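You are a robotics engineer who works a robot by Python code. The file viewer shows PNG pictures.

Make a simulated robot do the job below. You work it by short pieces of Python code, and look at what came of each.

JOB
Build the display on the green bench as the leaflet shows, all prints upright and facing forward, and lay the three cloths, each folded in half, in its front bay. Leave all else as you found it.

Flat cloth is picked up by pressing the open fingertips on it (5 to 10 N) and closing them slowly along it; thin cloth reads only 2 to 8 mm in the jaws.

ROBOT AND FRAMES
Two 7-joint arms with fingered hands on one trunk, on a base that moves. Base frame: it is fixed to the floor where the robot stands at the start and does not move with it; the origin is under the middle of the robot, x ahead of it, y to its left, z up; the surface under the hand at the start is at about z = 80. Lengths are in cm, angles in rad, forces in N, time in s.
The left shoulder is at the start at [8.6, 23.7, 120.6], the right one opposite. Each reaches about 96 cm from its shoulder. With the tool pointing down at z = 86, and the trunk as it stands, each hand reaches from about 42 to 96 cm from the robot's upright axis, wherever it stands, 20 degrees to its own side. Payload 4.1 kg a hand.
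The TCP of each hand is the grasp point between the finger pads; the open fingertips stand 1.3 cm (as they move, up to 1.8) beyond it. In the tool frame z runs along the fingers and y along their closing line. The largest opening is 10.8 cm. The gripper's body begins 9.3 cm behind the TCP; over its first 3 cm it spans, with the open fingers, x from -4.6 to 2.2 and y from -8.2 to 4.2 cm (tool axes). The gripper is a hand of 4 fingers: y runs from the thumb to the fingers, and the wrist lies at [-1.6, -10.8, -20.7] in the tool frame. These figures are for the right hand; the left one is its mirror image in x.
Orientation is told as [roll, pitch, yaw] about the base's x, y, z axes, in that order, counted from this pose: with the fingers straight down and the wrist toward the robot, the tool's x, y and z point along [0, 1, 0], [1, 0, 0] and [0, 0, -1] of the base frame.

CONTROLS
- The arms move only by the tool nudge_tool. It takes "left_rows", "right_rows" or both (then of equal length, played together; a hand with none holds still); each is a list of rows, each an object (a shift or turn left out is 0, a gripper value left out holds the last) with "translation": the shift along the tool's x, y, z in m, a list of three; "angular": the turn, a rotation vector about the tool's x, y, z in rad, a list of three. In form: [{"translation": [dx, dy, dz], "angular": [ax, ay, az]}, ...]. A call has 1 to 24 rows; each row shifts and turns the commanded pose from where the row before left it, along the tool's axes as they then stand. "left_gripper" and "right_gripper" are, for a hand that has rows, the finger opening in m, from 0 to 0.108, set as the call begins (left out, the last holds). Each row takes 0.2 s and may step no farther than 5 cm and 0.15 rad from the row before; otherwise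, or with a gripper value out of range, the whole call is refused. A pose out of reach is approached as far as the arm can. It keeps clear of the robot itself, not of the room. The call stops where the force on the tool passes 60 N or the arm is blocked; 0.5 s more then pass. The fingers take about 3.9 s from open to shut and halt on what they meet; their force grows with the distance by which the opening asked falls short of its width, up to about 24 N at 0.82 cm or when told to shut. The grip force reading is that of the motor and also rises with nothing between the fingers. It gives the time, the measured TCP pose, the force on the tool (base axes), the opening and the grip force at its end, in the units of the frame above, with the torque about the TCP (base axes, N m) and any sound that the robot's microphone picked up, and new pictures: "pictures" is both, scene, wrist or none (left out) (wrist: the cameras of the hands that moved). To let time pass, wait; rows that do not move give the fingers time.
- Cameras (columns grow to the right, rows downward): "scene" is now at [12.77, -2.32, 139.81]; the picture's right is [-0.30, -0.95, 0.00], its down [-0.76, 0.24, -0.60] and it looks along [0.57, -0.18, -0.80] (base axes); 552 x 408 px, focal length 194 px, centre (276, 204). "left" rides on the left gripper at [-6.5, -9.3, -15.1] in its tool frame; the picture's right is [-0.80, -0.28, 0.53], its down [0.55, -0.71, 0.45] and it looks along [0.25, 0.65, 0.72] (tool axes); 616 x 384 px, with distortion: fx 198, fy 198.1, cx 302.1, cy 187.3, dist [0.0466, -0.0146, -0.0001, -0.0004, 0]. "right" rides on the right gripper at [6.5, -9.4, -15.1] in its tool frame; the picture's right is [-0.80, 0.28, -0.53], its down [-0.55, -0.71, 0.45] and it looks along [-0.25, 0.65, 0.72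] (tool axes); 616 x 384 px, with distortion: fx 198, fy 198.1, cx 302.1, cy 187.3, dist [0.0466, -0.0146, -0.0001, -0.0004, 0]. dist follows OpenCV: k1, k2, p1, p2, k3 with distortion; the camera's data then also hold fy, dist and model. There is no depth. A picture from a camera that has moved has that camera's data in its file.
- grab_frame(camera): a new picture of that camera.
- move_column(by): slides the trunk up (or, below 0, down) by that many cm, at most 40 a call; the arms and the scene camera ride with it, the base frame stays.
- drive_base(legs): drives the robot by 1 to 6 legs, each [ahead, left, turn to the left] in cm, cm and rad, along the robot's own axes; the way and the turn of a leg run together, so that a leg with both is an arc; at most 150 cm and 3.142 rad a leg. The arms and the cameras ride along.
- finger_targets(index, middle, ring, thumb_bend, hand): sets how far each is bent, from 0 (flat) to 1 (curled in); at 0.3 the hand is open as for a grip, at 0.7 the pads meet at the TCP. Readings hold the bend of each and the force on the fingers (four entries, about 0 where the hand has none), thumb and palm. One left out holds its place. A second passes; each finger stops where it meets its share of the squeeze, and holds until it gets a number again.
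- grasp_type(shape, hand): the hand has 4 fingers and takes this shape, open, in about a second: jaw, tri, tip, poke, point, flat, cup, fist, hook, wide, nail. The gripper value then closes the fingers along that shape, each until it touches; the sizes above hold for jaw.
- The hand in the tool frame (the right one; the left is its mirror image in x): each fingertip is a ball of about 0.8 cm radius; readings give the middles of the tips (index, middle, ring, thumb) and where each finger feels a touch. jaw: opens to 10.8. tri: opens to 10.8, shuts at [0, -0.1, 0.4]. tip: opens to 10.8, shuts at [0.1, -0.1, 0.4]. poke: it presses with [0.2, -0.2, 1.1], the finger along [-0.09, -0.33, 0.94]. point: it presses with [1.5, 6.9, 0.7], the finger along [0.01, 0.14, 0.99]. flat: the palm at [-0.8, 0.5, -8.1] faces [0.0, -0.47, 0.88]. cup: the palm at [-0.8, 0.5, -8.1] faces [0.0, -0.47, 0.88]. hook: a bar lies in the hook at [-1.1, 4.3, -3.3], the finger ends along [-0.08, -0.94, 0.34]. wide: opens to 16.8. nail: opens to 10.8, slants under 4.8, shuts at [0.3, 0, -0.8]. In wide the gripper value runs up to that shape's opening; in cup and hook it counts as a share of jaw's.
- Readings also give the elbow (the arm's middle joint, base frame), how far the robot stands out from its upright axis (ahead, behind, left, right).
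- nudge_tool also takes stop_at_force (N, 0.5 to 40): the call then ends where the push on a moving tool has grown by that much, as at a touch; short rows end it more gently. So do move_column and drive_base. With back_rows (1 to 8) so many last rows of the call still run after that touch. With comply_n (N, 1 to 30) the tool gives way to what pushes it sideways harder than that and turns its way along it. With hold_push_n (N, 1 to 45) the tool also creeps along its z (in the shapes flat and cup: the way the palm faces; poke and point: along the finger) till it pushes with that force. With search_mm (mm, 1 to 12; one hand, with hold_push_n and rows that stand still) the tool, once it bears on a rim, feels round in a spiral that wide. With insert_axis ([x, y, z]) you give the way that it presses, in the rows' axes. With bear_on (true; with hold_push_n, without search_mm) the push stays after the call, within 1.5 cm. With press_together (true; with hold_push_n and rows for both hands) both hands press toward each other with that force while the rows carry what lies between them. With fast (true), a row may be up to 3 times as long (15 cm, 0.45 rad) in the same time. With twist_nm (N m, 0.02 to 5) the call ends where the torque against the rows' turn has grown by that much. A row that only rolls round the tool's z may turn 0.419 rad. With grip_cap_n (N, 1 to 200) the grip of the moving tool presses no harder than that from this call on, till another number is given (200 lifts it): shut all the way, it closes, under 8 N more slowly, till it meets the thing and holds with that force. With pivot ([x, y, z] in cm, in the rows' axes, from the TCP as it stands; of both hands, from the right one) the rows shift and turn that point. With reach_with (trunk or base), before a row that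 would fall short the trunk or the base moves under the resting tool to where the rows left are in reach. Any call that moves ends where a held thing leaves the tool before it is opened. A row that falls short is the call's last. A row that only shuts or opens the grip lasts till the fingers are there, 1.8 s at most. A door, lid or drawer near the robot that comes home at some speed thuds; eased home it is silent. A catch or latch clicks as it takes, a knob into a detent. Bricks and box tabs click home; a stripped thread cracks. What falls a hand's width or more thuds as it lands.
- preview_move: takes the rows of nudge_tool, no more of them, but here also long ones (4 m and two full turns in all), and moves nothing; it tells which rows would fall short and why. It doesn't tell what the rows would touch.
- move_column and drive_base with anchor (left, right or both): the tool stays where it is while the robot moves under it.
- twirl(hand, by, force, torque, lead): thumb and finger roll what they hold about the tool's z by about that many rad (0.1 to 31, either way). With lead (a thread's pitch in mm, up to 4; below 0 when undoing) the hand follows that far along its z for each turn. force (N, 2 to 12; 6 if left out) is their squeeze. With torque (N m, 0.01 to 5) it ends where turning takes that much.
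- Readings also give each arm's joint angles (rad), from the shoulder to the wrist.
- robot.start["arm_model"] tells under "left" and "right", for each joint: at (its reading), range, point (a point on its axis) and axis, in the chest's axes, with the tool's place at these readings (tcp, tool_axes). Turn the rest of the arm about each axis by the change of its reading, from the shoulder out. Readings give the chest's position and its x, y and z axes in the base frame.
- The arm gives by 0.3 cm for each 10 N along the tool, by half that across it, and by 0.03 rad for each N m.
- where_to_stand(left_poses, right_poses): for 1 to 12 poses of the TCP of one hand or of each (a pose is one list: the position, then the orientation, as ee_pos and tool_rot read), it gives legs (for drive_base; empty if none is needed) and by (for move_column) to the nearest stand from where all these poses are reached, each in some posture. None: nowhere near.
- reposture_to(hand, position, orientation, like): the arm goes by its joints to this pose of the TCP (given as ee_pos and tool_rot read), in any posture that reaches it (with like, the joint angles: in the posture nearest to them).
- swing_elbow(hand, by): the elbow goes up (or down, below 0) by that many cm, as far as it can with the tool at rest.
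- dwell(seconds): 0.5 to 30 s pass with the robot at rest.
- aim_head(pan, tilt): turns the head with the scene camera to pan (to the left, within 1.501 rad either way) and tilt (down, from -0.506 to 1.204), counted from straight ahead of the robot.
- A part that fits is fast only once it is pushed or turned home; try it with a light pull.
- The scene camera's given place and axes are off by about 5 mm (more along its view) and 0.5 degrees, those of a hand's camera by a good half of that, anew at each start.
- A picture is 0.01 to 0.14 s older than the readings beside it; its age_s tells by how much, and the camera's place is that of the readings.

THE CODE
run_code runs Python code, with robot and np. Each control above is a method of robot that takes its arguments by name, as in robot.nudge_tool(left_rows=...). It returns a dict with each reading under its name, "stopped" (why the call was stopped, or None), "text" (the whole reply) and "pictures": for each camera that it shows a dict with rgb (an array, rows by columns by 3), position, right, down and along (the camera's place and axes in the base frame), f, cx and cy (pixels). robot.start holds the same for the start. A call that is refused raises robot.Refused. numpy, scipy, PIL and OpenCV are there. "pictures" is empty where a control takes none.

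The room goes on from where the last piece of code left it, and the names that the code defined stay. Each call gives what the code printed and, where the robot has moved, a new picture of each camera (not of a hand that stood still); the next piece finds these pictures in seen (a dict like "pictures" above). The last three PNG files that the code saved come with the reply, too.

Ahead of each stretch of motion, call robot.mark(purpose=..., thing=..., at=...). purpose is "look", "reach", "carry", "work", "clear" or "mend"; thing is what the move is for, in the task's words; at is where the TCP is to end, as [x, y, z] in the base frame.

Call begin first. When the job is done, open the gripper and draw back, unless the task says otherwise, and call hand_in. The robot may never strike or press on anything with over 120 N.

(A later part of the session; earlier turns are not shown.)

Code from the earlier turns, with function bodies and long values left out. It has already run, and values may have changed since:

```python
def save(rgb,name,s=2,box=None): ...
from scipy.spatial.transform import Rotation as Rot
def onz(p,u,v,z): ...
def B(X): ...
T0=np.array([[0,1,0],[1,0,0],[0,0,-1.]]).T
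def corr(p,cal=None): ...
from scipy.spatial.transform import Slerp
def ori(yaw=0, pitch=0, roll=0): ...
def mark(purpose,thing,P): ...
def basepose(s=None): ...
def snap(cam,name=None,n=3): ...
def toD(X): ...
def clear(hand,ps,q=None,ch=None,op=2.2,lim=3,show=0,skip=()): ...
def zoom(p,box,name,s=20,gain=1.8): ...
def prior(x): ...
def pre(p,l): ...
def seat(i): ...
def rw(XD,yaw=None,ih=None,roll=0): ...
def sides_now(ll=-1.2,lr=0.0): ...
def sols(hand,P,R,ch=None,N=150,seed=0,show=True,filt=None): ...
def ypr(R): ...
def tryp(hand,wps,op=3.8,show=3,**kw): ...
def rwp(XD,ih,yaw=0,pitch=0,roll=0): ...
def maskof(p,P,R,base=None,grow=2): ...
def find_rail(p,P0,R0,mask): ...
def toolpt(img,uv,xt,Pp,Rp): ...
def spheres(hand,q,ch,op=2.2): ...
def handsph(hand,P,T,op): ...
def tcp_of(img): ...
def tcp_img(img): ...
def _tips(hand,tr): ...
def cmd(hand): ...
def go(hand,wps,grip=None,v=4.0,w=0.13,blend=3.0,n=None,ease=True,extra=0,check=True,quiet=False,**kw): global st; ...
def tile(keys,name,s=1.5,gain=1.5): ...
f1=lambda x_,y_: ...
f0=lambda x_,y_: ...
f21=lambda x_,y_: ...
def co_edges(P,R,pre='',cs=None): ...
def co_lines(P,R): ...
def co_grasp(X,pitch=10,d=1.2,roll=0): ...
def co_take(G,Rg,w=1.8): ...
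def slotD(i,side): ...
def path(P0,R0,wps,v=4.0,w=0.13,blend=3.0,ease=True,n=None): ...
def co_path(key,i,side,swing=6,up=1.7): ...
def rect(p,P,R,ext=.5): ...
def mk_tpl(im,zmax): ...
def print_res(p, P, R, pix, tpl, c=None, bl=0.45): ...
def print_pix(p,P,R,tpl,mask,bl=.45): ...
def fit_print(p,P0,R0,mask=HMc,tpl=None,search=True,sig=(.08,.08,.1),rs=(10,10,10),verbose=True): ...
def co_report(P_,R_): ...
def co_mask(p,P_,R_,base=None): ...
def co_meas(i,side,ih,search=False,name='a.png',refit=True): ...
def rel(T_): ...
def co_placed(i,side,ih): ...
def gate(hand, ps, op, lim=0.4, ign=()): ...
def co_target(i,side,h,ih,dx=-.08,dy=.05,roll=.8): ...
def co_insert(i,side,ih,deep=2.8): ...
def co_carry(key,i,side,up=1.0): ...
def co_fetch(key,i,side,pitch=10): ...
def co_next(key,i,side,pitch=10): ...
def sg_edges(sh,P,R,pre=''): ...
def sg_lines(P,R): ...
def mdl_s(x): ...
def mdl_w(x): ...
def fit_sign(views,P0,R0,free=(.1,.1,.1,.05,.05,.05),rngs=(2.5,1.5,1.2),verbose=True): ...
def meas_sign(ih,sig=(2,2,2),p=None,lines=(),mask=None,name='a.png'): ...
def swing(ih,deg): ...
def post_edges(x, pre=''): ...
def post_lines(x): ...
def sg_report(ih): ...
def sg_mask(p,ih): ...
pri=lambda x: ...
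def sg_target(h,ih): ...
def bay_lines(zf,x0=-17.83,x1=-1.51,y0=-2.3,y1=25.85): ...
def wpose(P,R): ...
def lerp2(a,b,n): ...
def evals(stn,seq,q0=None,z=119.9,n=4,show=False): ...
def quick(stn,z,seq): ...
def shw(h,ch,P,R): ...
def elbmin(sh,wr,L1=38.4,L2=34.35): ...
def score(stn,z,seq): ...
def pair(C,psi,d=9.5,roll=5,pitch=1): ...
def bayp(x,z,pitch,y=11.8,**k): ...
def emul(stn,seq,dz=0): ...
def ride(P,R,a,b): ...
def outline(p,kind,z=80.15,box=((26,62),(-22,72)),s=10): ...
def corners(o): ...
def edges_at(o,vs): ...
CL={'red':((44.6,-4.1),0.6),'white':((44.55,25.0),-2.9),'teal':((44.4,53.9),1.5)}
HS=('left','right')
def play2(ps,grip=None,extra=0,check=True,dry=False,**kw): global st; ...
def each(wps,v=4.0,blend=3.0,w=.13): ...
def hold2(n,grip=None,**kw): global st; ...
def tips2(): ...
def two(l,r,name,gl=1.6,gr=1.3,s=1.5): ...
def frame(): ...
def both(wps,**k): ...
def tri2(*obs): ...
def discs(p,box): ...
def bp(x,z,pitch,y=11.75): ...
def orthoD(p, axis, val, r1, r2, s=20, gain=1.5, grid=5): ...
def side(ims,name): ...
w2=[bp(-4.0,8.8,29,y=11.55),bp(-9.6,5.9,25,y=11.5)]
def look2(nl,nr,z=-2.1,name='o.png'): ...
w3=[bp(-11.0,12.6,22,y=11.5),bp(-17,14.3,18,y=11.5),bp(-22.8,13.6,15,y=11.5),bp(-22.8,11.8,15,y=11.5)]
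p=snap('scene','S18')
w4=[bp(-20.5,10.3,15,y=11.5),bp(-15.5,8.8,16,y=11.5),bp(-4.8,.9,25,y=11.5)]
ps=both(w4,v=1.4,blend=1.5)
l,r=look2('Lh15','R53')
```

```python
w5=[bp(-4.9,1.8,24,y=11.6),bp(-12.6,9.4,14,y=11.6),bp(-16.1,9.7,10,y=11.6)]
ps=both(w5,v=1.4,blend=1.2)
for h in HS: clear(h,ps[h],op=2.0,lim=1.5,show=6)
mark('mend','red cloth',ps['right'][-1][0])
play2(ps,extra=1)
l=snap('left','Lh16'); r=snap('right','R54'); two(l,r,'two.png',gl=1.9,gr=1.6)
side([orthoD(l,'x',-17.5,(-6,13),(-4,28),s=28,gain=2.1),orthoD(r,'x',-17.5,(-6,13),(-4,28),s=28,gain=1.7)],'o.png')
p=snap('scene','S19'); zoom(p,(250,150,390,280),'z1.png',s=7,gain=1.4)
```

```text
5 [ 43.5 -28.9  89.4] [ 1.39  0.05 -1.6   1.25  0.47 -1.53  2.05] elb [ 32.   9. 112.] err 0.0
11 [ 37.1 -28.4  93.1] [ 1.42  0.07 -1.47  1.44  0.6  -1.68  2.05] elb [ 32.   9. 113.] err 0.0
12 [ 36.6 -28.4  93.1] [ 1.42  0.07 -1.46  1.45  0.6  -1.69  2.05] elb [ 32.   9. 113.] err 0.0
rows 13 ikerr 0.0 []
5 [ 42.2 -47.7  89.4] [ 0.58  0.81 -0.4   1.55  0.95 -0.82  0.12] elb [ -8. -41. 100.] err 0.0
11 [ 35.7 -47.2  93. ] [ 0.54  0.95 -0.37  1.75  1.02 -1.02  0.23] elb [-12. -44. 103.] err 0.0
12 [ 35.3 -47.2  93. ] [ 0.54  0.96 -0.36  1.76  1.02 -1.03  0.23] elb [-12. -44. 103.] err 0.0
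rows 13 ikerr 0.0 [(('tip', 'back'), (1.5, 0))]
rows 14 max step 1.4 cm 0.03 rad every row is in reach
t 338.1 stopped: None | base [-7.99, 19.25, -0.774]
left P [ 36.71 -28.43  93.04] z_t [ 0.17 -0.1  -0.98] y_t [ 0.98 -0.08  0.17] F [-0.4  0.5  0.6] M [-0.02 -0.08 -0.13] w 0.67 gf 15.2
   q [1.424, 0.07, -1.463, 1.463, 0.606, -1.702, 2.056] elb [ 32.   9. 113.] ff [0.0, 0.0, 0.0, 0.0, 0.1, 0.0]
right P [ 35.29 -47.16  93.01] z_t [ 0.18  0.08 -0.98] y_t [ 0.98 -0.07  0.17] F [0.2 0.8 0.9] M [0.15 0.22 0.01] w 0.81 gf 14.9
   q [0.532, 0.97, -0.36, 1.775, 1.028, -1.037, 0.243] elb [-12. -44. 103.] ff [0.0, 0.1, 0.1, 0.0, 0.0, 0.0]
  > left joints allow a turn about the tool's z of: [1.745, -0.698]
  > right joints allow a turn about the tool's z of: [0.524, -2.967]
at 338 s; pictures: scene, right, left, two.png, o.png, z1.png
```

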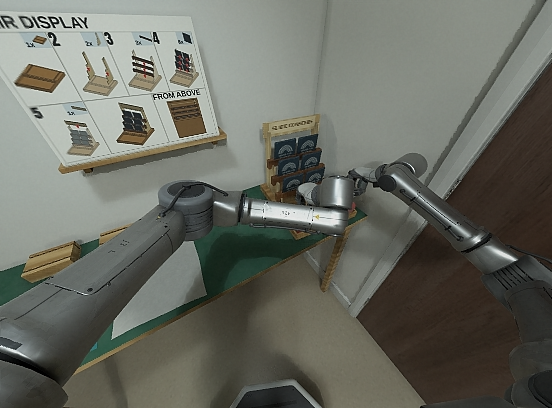

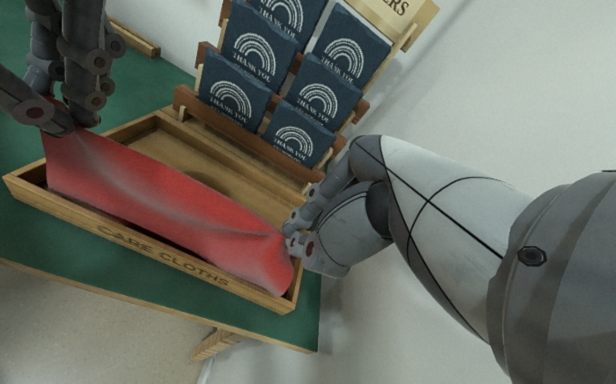

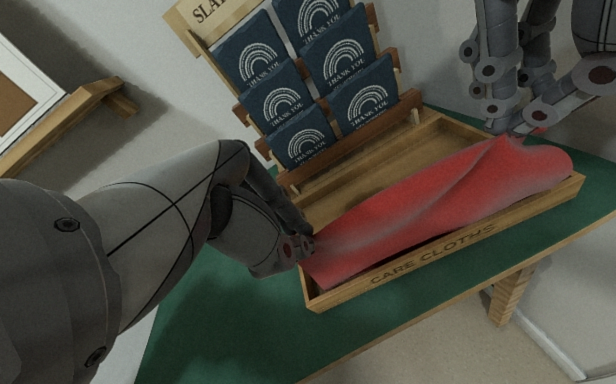

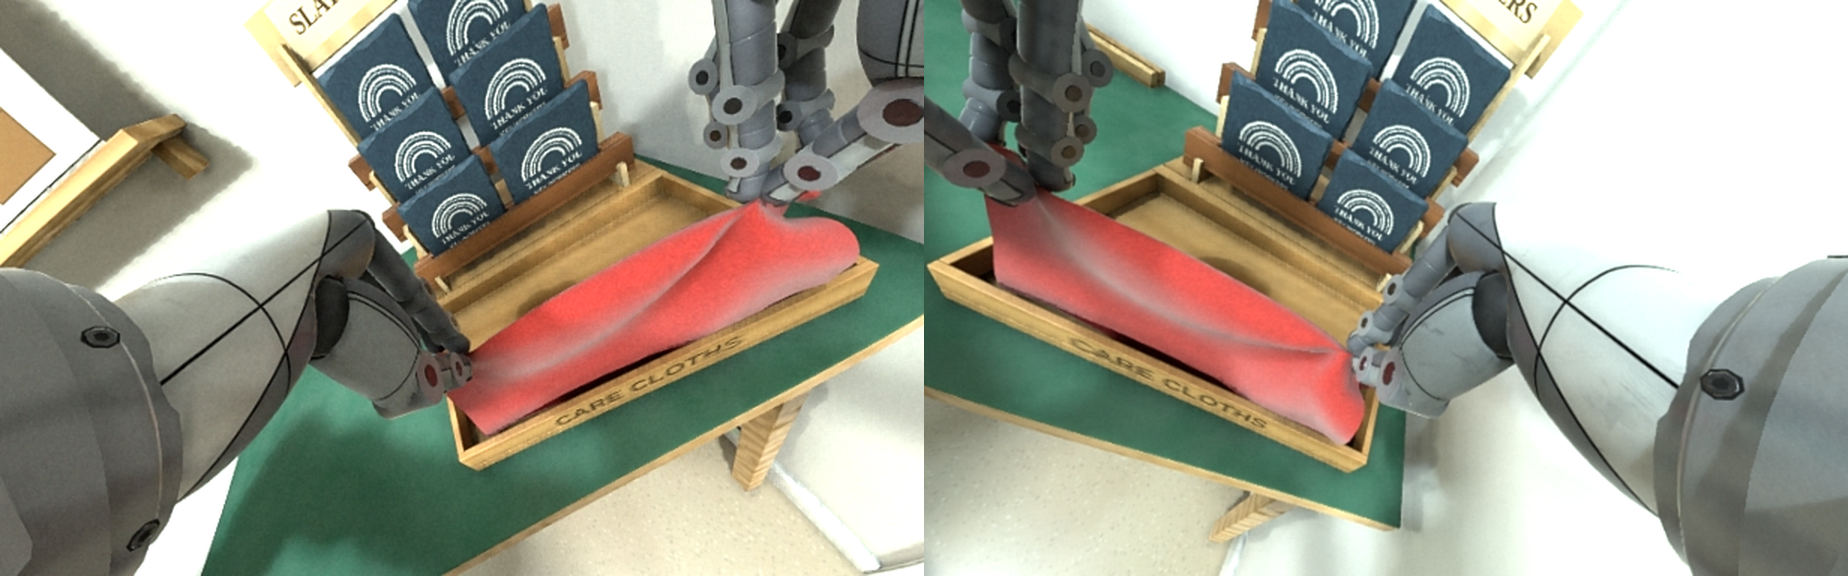

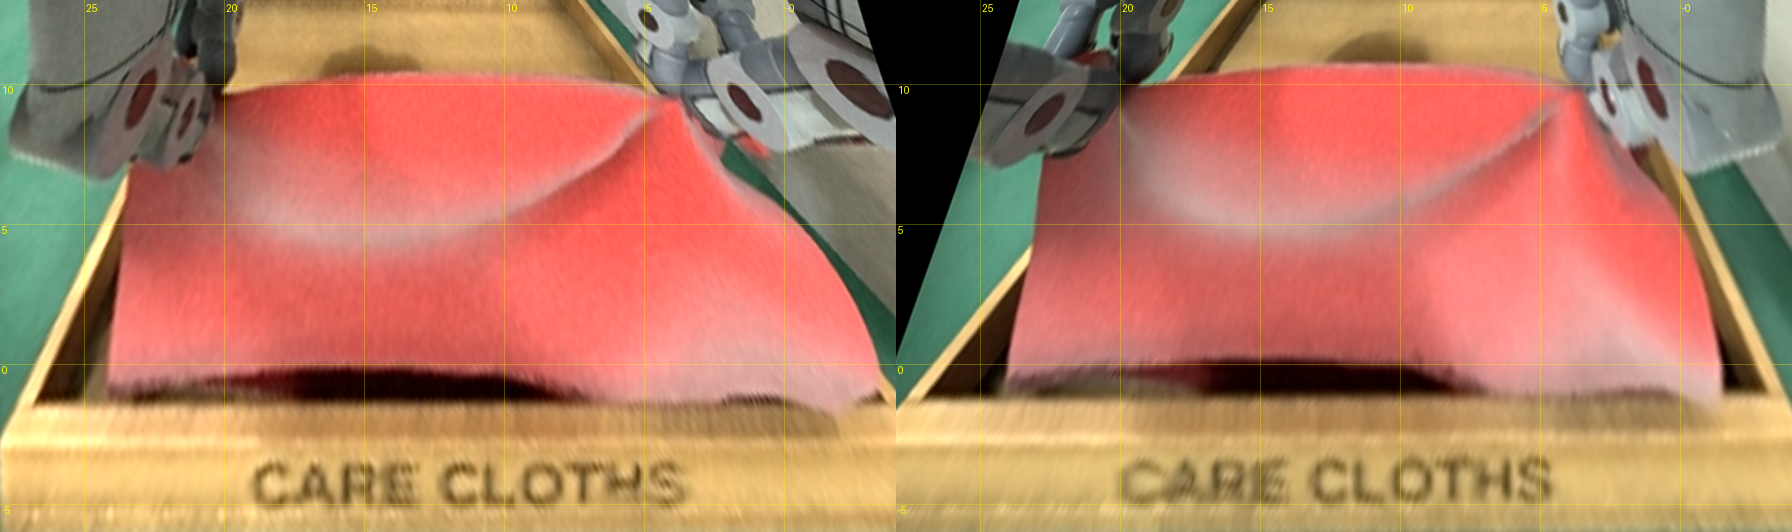

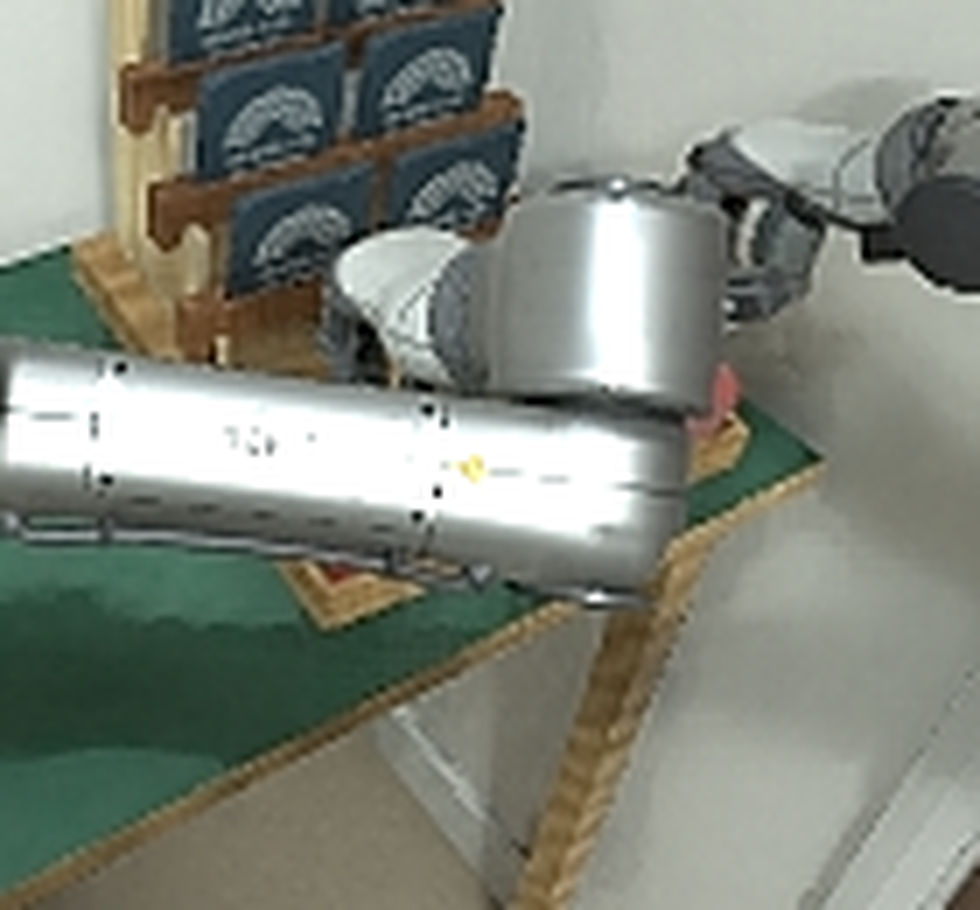

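```python
l=snap('left','Lh16',n=8); r=snap('right','R54',n=8)
def gam(p,box,name,s,g=.5): save(np.clip(255*(p['rgb']/255*1.6)**g,0,255),name,s,box)
gam(l,(295,215,455,315),'z1.png',10); gam(r,(20,150,220,280),'z2.png',8); gam(r,(190,220,310,320),'z3.png',10)
```

```text
at 338 s; pictures: z1.png, z2.png, z3.png
```

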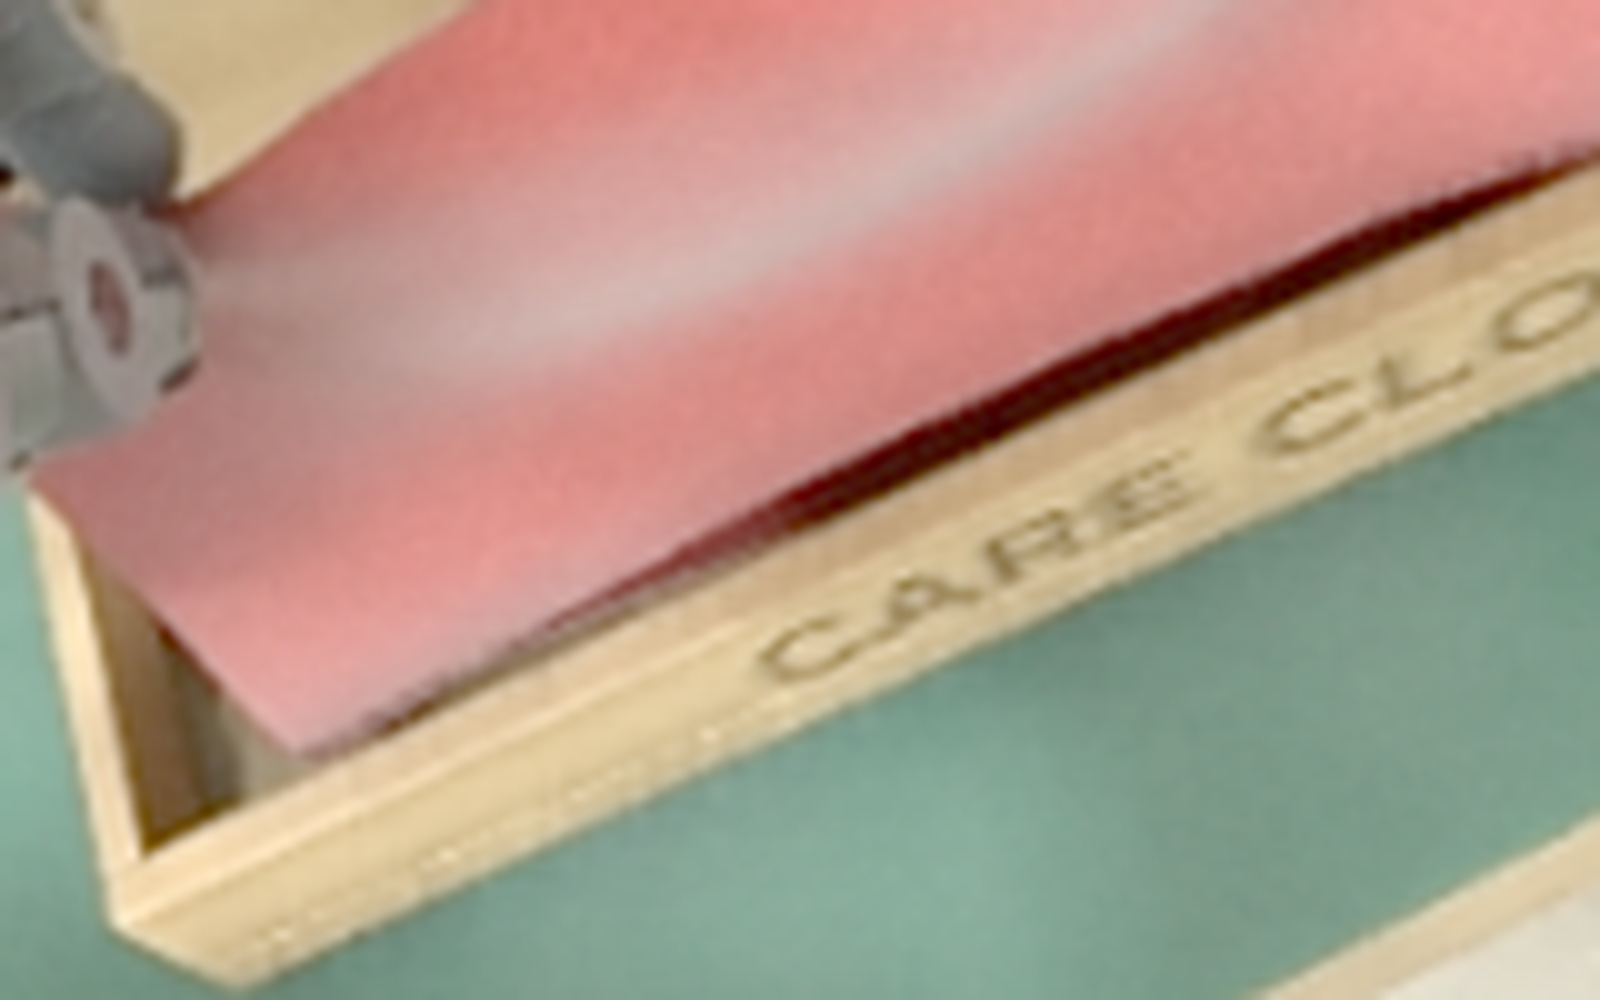

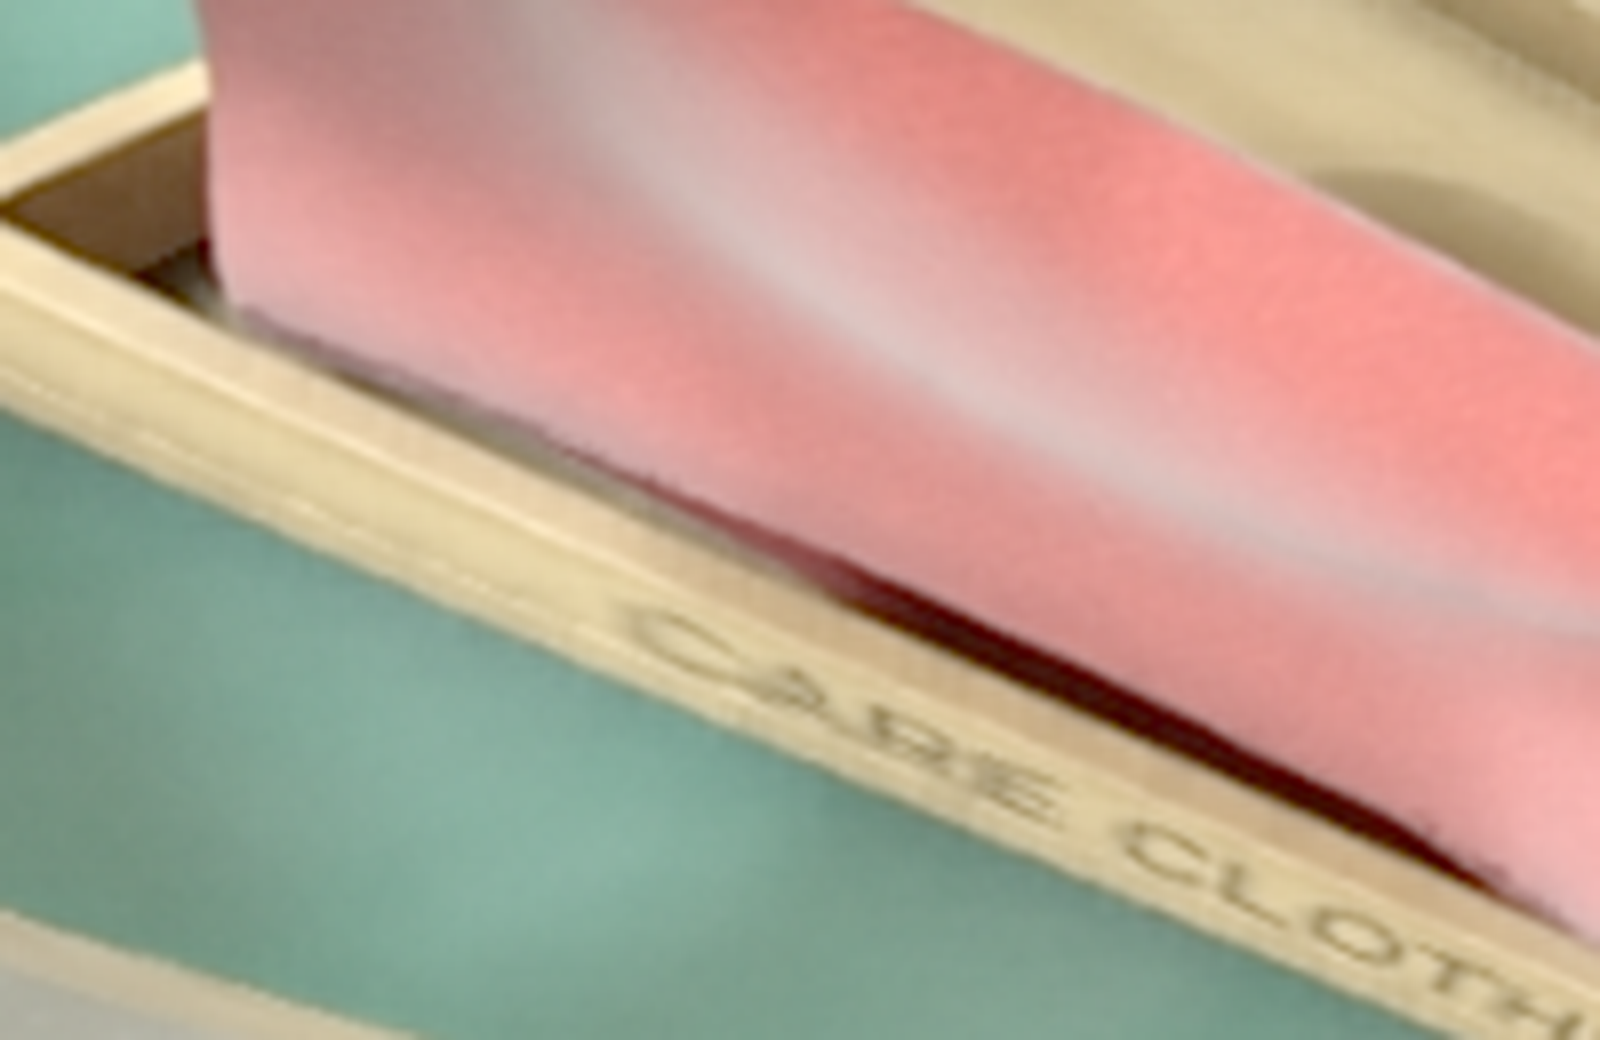

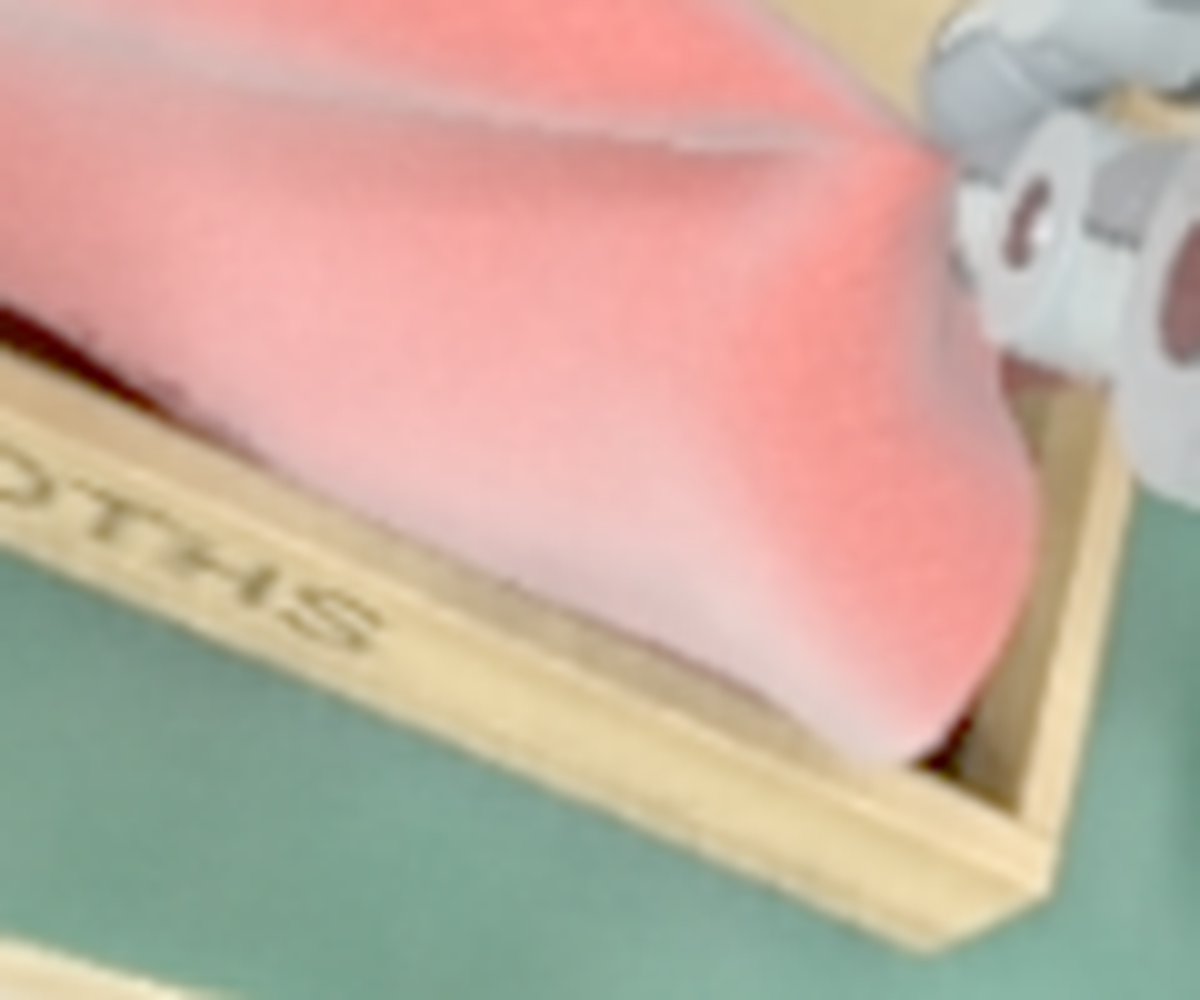

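```python
X,e=tri2((l,(324.2,290.0)),(r,(47.6,188))); print(toD(X).round(2),e)
for pp,px in ((l,(324.2,290)),(r,(47.6,188)),(l,(295+105,215+37.5)),(r,(20+1150/8,150+710/8)),(r,(278.5,296.5)),(l,(295+70,215+57.5))):
    c=corr(pp); print([toD(B(onz(c,*px,83.36+z))).round(1).tolist() for z in (0,-1,-2)])
gam(l,(500,120,600,200),'z1.png',12)
```

```text
[-17.5   24.15  -0.74] [0.02, 0.02]
[[-17.8, 23.9, -0.0], [-17.4, 24.2, -1.0], [-16.9, 24.6, -2.0]]
[[-17.8, 23.7, -0.0], [-17.4, 24.3, -1.0], [-16.9, 25.0, -2.0]]
[[-17.8, 14.1, -0.0], [-17.3, 14.0, -1.0], [-16.8, 14.0, -2.0]]
[[-17.6, 13.0, -0.0], [-17.2, 13.2, -1.0], [-16.7, 13.4, -2.0]]
[[-18.0, -1.0, -0.0], [-17.6, -1.3, -1.0], [-17.2, -1.7, -2.0]]
[[-18.1, 18.6, -0.0], [-17.6, 18.7, -1.0], [-17.2, 18.8, -2.0]]
at 338 s; pictures: z1.png
```

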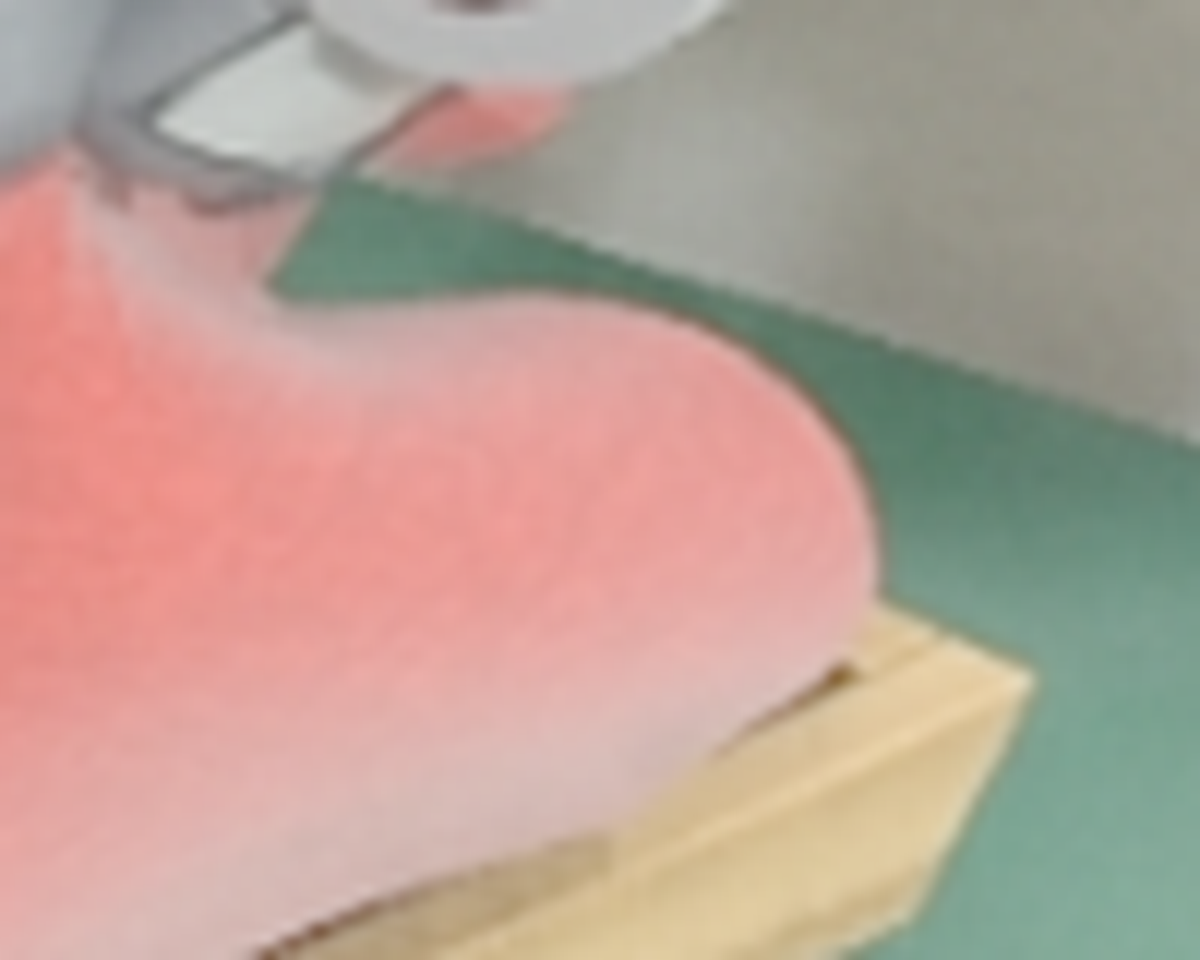

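```python
w6=[bp(-7.2,1.0,18,y=11.6)]
ps=both(w6,v=1.3)
mark('carry','red cloth',ps['right'][-1][0])
play2(ps,extra=1)
l,r=look2('Lh17','R55'); two(l,r,'two.png',gl=1.9,gr=1.6)
```

```text
rows 13 max step 1.2 cm 0.01 rad every row is in reach
t 341.4 stopped: None | base [-7.99, 19.25, -0.774]
left P [ 45.52 -29.09  84.35] z_t [ 0.3  -0.11 -0.95] y_t [ 0.95 -0.07  0.3 ] F [-1.   0.7 -1.4] M [-0.18 -0.28  0.05] w 0.7 gf 15.0
   q [1.333, 0.012, -1.642, 1.114, 0.442, -1.419, 2.059] elb [ 31.   9. 109.] ff [0.1, 0.1, 0.0, 0.0, 0.0, 0.0]
right P [ 44.15 -47.75  84.35] z_t [ 0.31  0.06 -0.95] y_t [ 0.95 -0.08  0.31] F [-1.2  1.2  1.9] M [ 0.    0.09 -0.05] w 0.81 gf 15.1
   q [0.597, 0.742, -0.443, 1.424, 0.935, -0.742, 0.058] elb [ -6. -40.  98.] ff [0.1, 0.0, 0.0, 0.0, 0.0, 0.0]
  > left joints allow a turn about the tool's z of: [2.269, -0.524]
  > right joints allow a turn about the tool's z of: [0.524, -1.047]
at 341 s; pictures: scene, right, left, o.png, two.png
```

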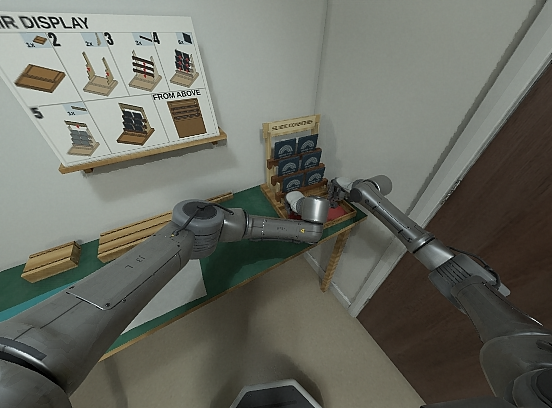

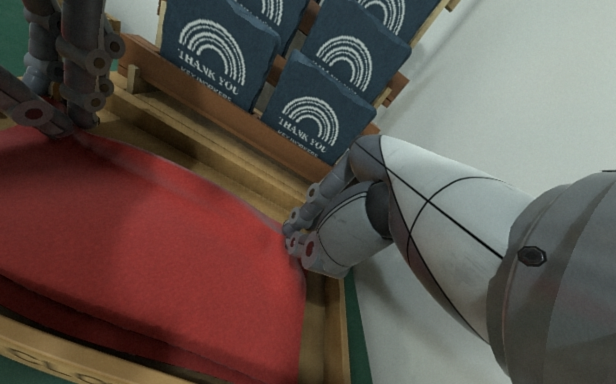

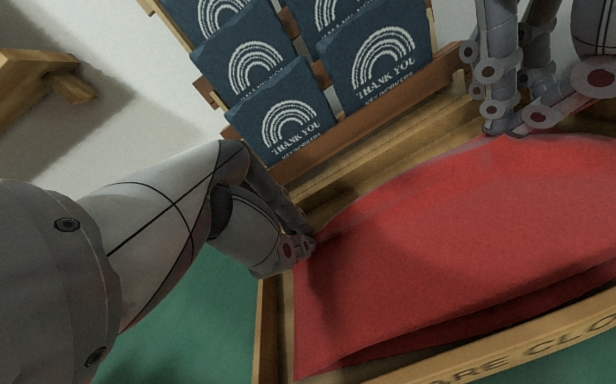

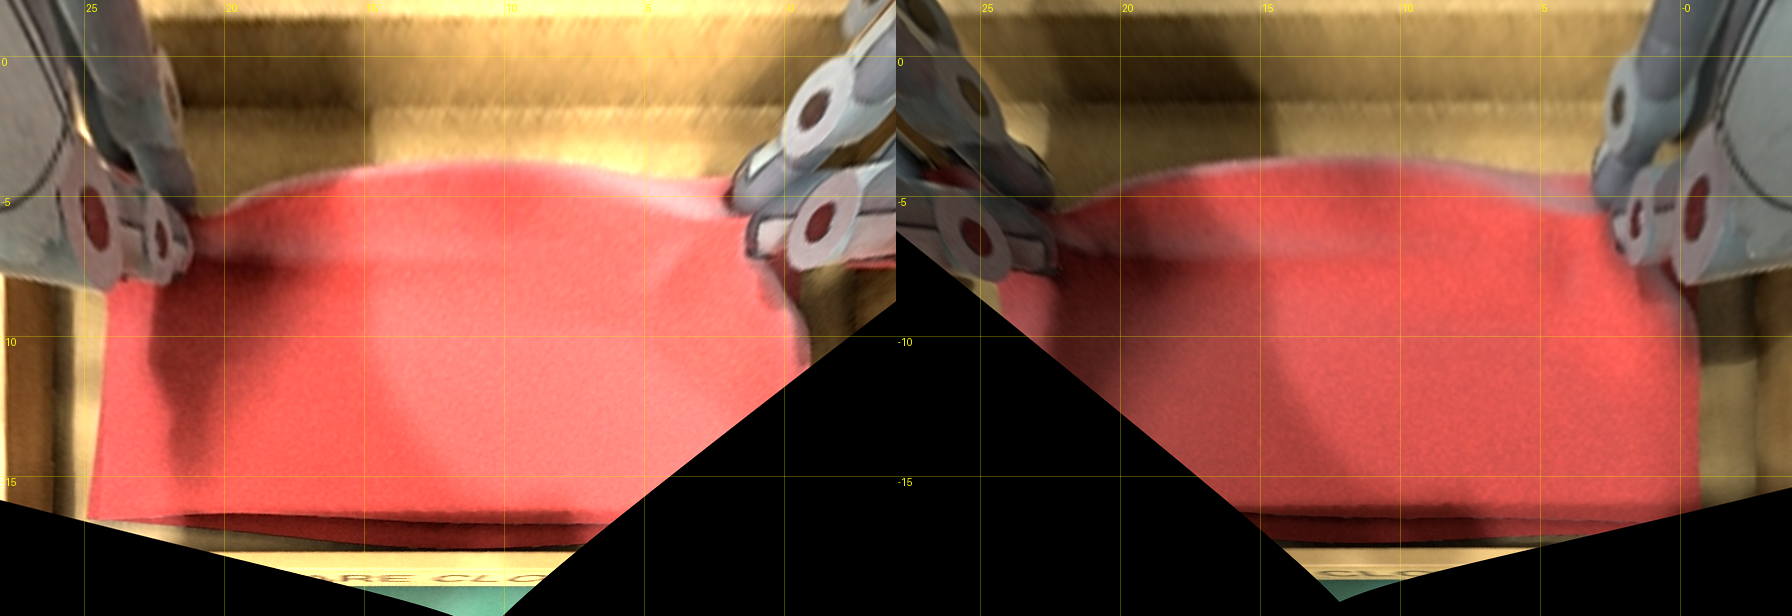

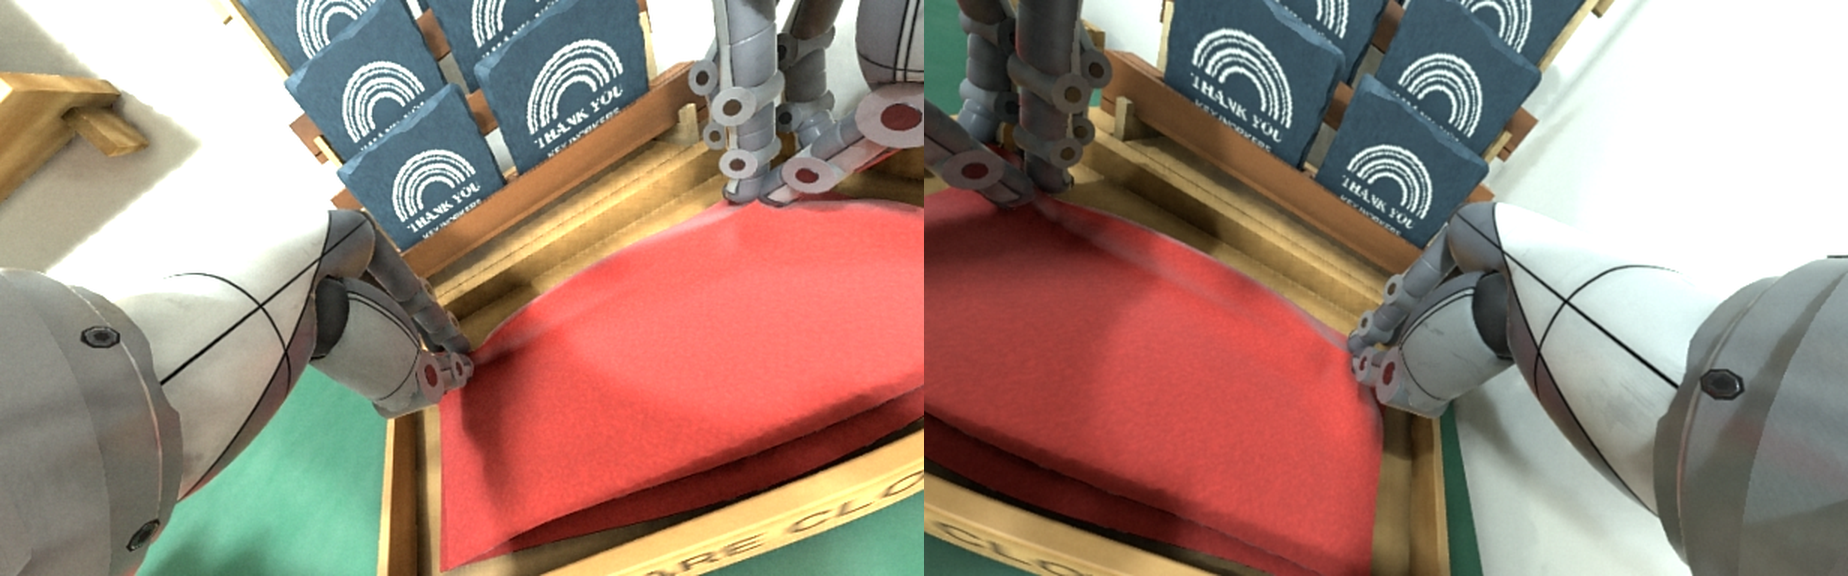

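```python
SBr=basepose(); SW=(-15,22,0.0)
c,psi=CL['white']; cw=np.array([c[0]+1.3,c[1]-.05]); pre=pair([*cw,90],psi)
carry={h:ride(*pre[h],SW,SBr) for h in HS}; print({h:(carry[h][0].round(1),ypr(carry[h][1])) for h in HS})
mark('clear','red cloth',carry['right'][0])
hold2(1,grip=2.8)
l,r=look2('Lh18','R56')
```

```text
{'left': (array([46.4,  1.3, 90. ]), array([-26.8,   1. ,  -5. ])), 'right': (array([ 37.8, -15.6,  90. ]), array([-26.8,   1. ,   5. ]))}
t 342.5 stopped: None | base [-7.99, 19.25, -0.774]
left P [ 45.52 -29.08  84.34] z_t [ 0.3  -0.11 -0.95] y_t [ 0.95 -0.07  0.3 ] F [-1.   0.6 -1.3] M [-0.17 -0.28  0.06] w 2.7 gf 0.0
   q [1.333, 0.012, -1.642, 1.115, 0.442, -1.419, 2.059] elb [ 31.   9. 109.] ff [0.0, 0.1, 0.1, 0.0, 0.0, 0.0]
right P [ 44.15 -47.76  84.35] z_t [ 0.31  0.06 -0.95] y_t [ 0.95 -0.08  0.31] F [-1.2  1.2  1.9] M [ 0.    0.08 -0.06] w 2.63 gf 0.0
   q [0.597, 0.742, -0.443, 1.424, 0.935, -0.742, 0.058] elb [ -6. -40.  98.] ff [0.0, 0.1, 0.0, 0.0, 0.0, 0.0]
  > left_mean force: [-0.64, 0.97, -1.35]
  > right_mean force: [-0.65, 1.43, 1.86]
  > left joints allow a turn about the tool's z of: [2.269, -0.524]
  > right joints allow a turn about the tool's z of: [0.524, -1.047]
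   left tips [[47.72, -30.1, 84.67], [47.86, -28.4, 84.58], [47.9, -26.56, 84.72], [43.47, -28.86, 83.37]]
   right tips [[46.27, -46.94, 84.65], [46.17, -48.9, 84.47], [46.1, -50.64, 84.82], [42.16, -47.74, 83.36]]
at 343 s; pictures: scene, right, left, o.png
```

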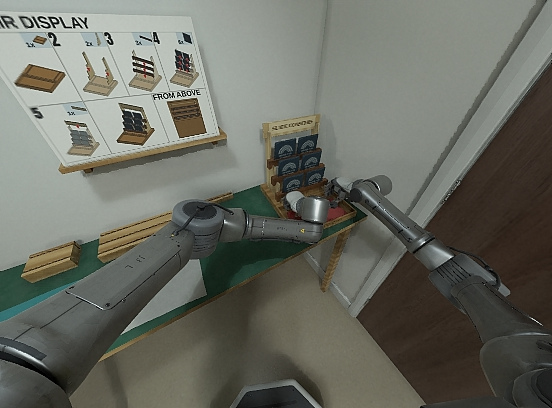

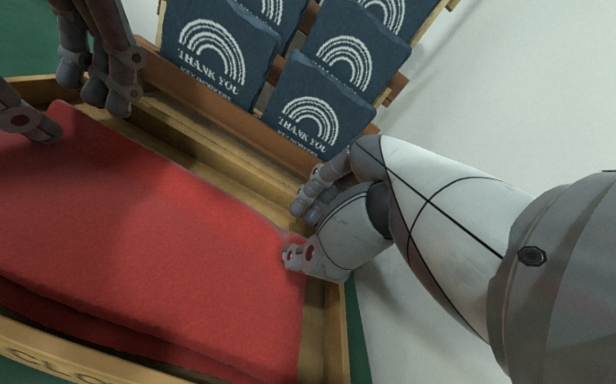

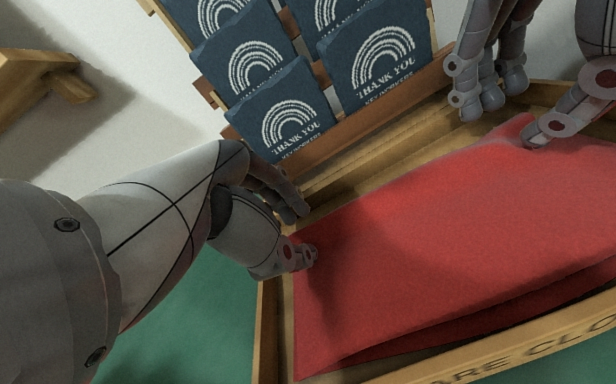

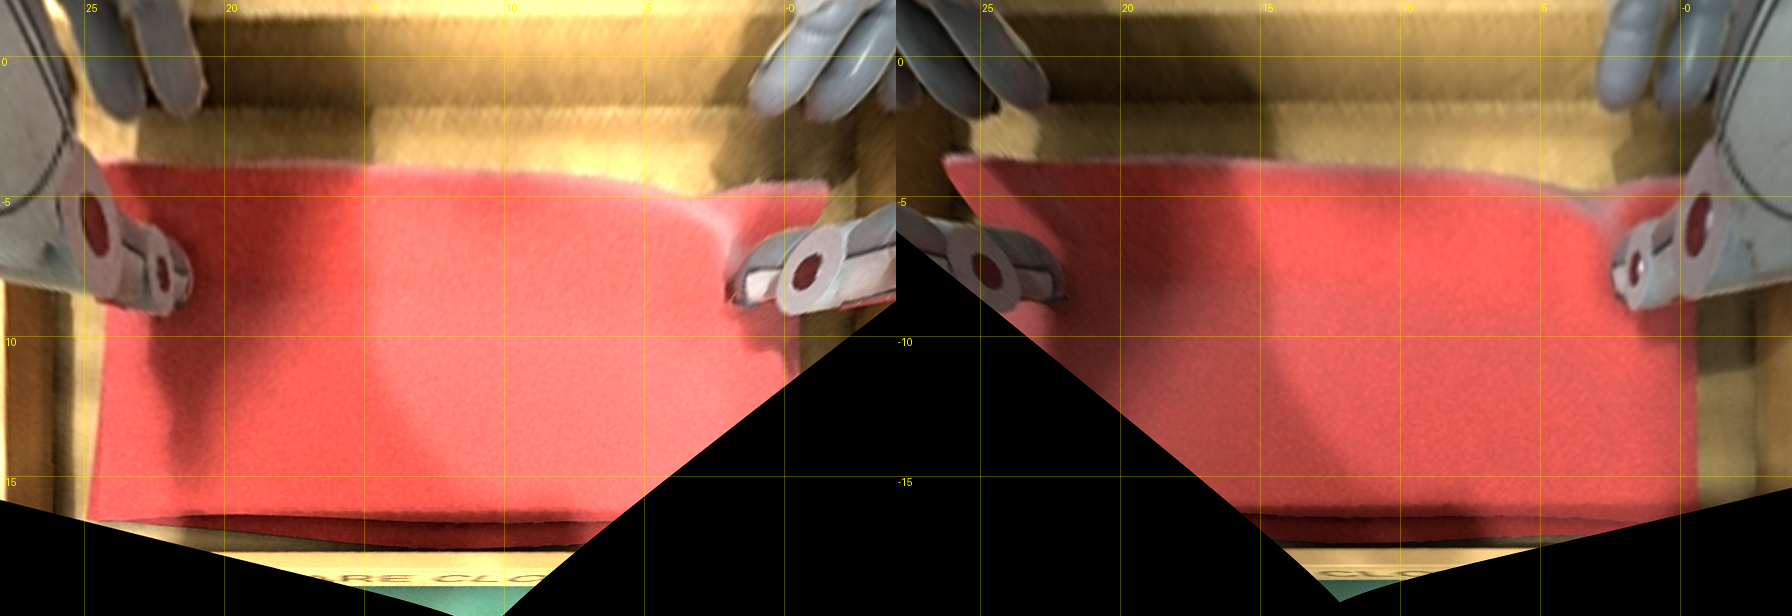

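```python
def pairpath(wps,d=9.5,roll=5,**k):
    # centre-frame path; hand offsets blend from the present ones to the nominal pair
    C,Rm,off=frame(); ps=path(C,Rm,wps,**k); nom=pair([0,0,0],0,d=d,roll=roll,pitch=0); out={h:[] for h in HS}
    for i,(p,R) in enumerate(ps):
        t=(i+1)/len(ps)
        for h in HS:
            o=off[h][0]*(1-t)+t*(T0.T@nom[h][0]); Ro=Slerp([0,1],Rot.from_matrix([off[h][1],T0.T@nom[h][1]]))(t).as_matrix()
            out[h].append((p+R@o,R@Ro))
    return out
Cc,Rc=ride(np.array([*cw,90.]),ori(psi,1),SW,SBr)
w7=[bp(-8.0,6.5,15,y=11.8),(Cc,Rc)]
ps=pairpath(w7,v=[2,3.5],blend=2.5)
for h in HS: clear(h,ps[h],op=5,lim=2.5,show=5)
play2(ps,grip=7.0)
p=snap('scene','S20'); zoom(p,(255,160,375,260),'z1.png',s=8,gain=1.4)
```

```text
4 [ 45.  -24.9  89.9] [ 1.37  0.2  -1.54  1.43  0.51 -1.51  1.99] elb [ 35.  14. 112.] err 0.0
9 [45.9 -8.5 90.1] [ 1.26  0.7  -1.52  1.97  0.51 -1.37  1.84] elb [ 41.  32. 114.] err 0.0
13 [46.4  1.3 90. ] [ 1.2   0.99 -1.52  2.15  0.56 -1.16  1.68] elb [ 40.  43. 117.] err 0.0
rows 14 ikerr 0.0 [(('ttip', 'floor'), (1.8, 0)), (('tip', 'wL'), (2.3, 0))]
4 [ 42.7 -43.7  89.8] [ 0.61  0.77 -0.45  1.63  0.81 -0.96  0.31] elb [ -6. -41.  99.] err 0.0
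9 [ 39.6 -26.3  89.9] [ 0.58  0.56 -0.59  1.98  0.37 -1.45  0.85] elb [ -3. -35.  94.] err 0.0
13 [ 37.8 -15.6  90. ] [ 0.63  0.36 -0.74  2.05  0.2  -1.76  1.08] elb [  2. -28.  92.] err 0.0
rows 14 ikerr 0.0 [(('ttip', 'floor'), (1.8, 0)), (('tip', 'wR'), (2.1, 0))]
rows 14 max step 3.6 cm 0.05 rad every row is in reach
t 346.4 stopped: None | base [-7.99, 19.25, -0.774]
left P [46.46  1.31 90.  ] z_t [-0.02 -0.09 -1.  ] y_t [ 0.89 -0.45  0.02] F [ 0.3  0.5 -0.5] M [ 0.    0.   -0.15] w 7.1 gf 0.1
   q [1.223, 0.986, -1.546, 2.159, 0.555, -1.164, 1.705] elb [ 40.  43. 118.] ff [0.0, 0.0, 0.1, 0.1, 0.0, 0.1]
right P [ 37.86 -15.66  89.96] z_t [ 0.06  0.07 -1.  ] y_t [ 0.89 -0.45  0.02] F [-0.8  1.2  0.8] M [ 0.   -0.03  0.01] w 7.18 gf 0.1
   q [0.621, 0.368, -0.73, 2.063, 0.202, -1.766, 1.075] elb [  2. -28.  92.] ff [0.0, 0.0, 0.0, 0.0, 0.0, 0.0]
  > left joints allow a turn about the tool's z of: [1.047, -1.571]
  > right joints allow a turn about the tool's z of: [0.349, -4.363]
at 346 s; pictures: scene, right, left, z1.png
```

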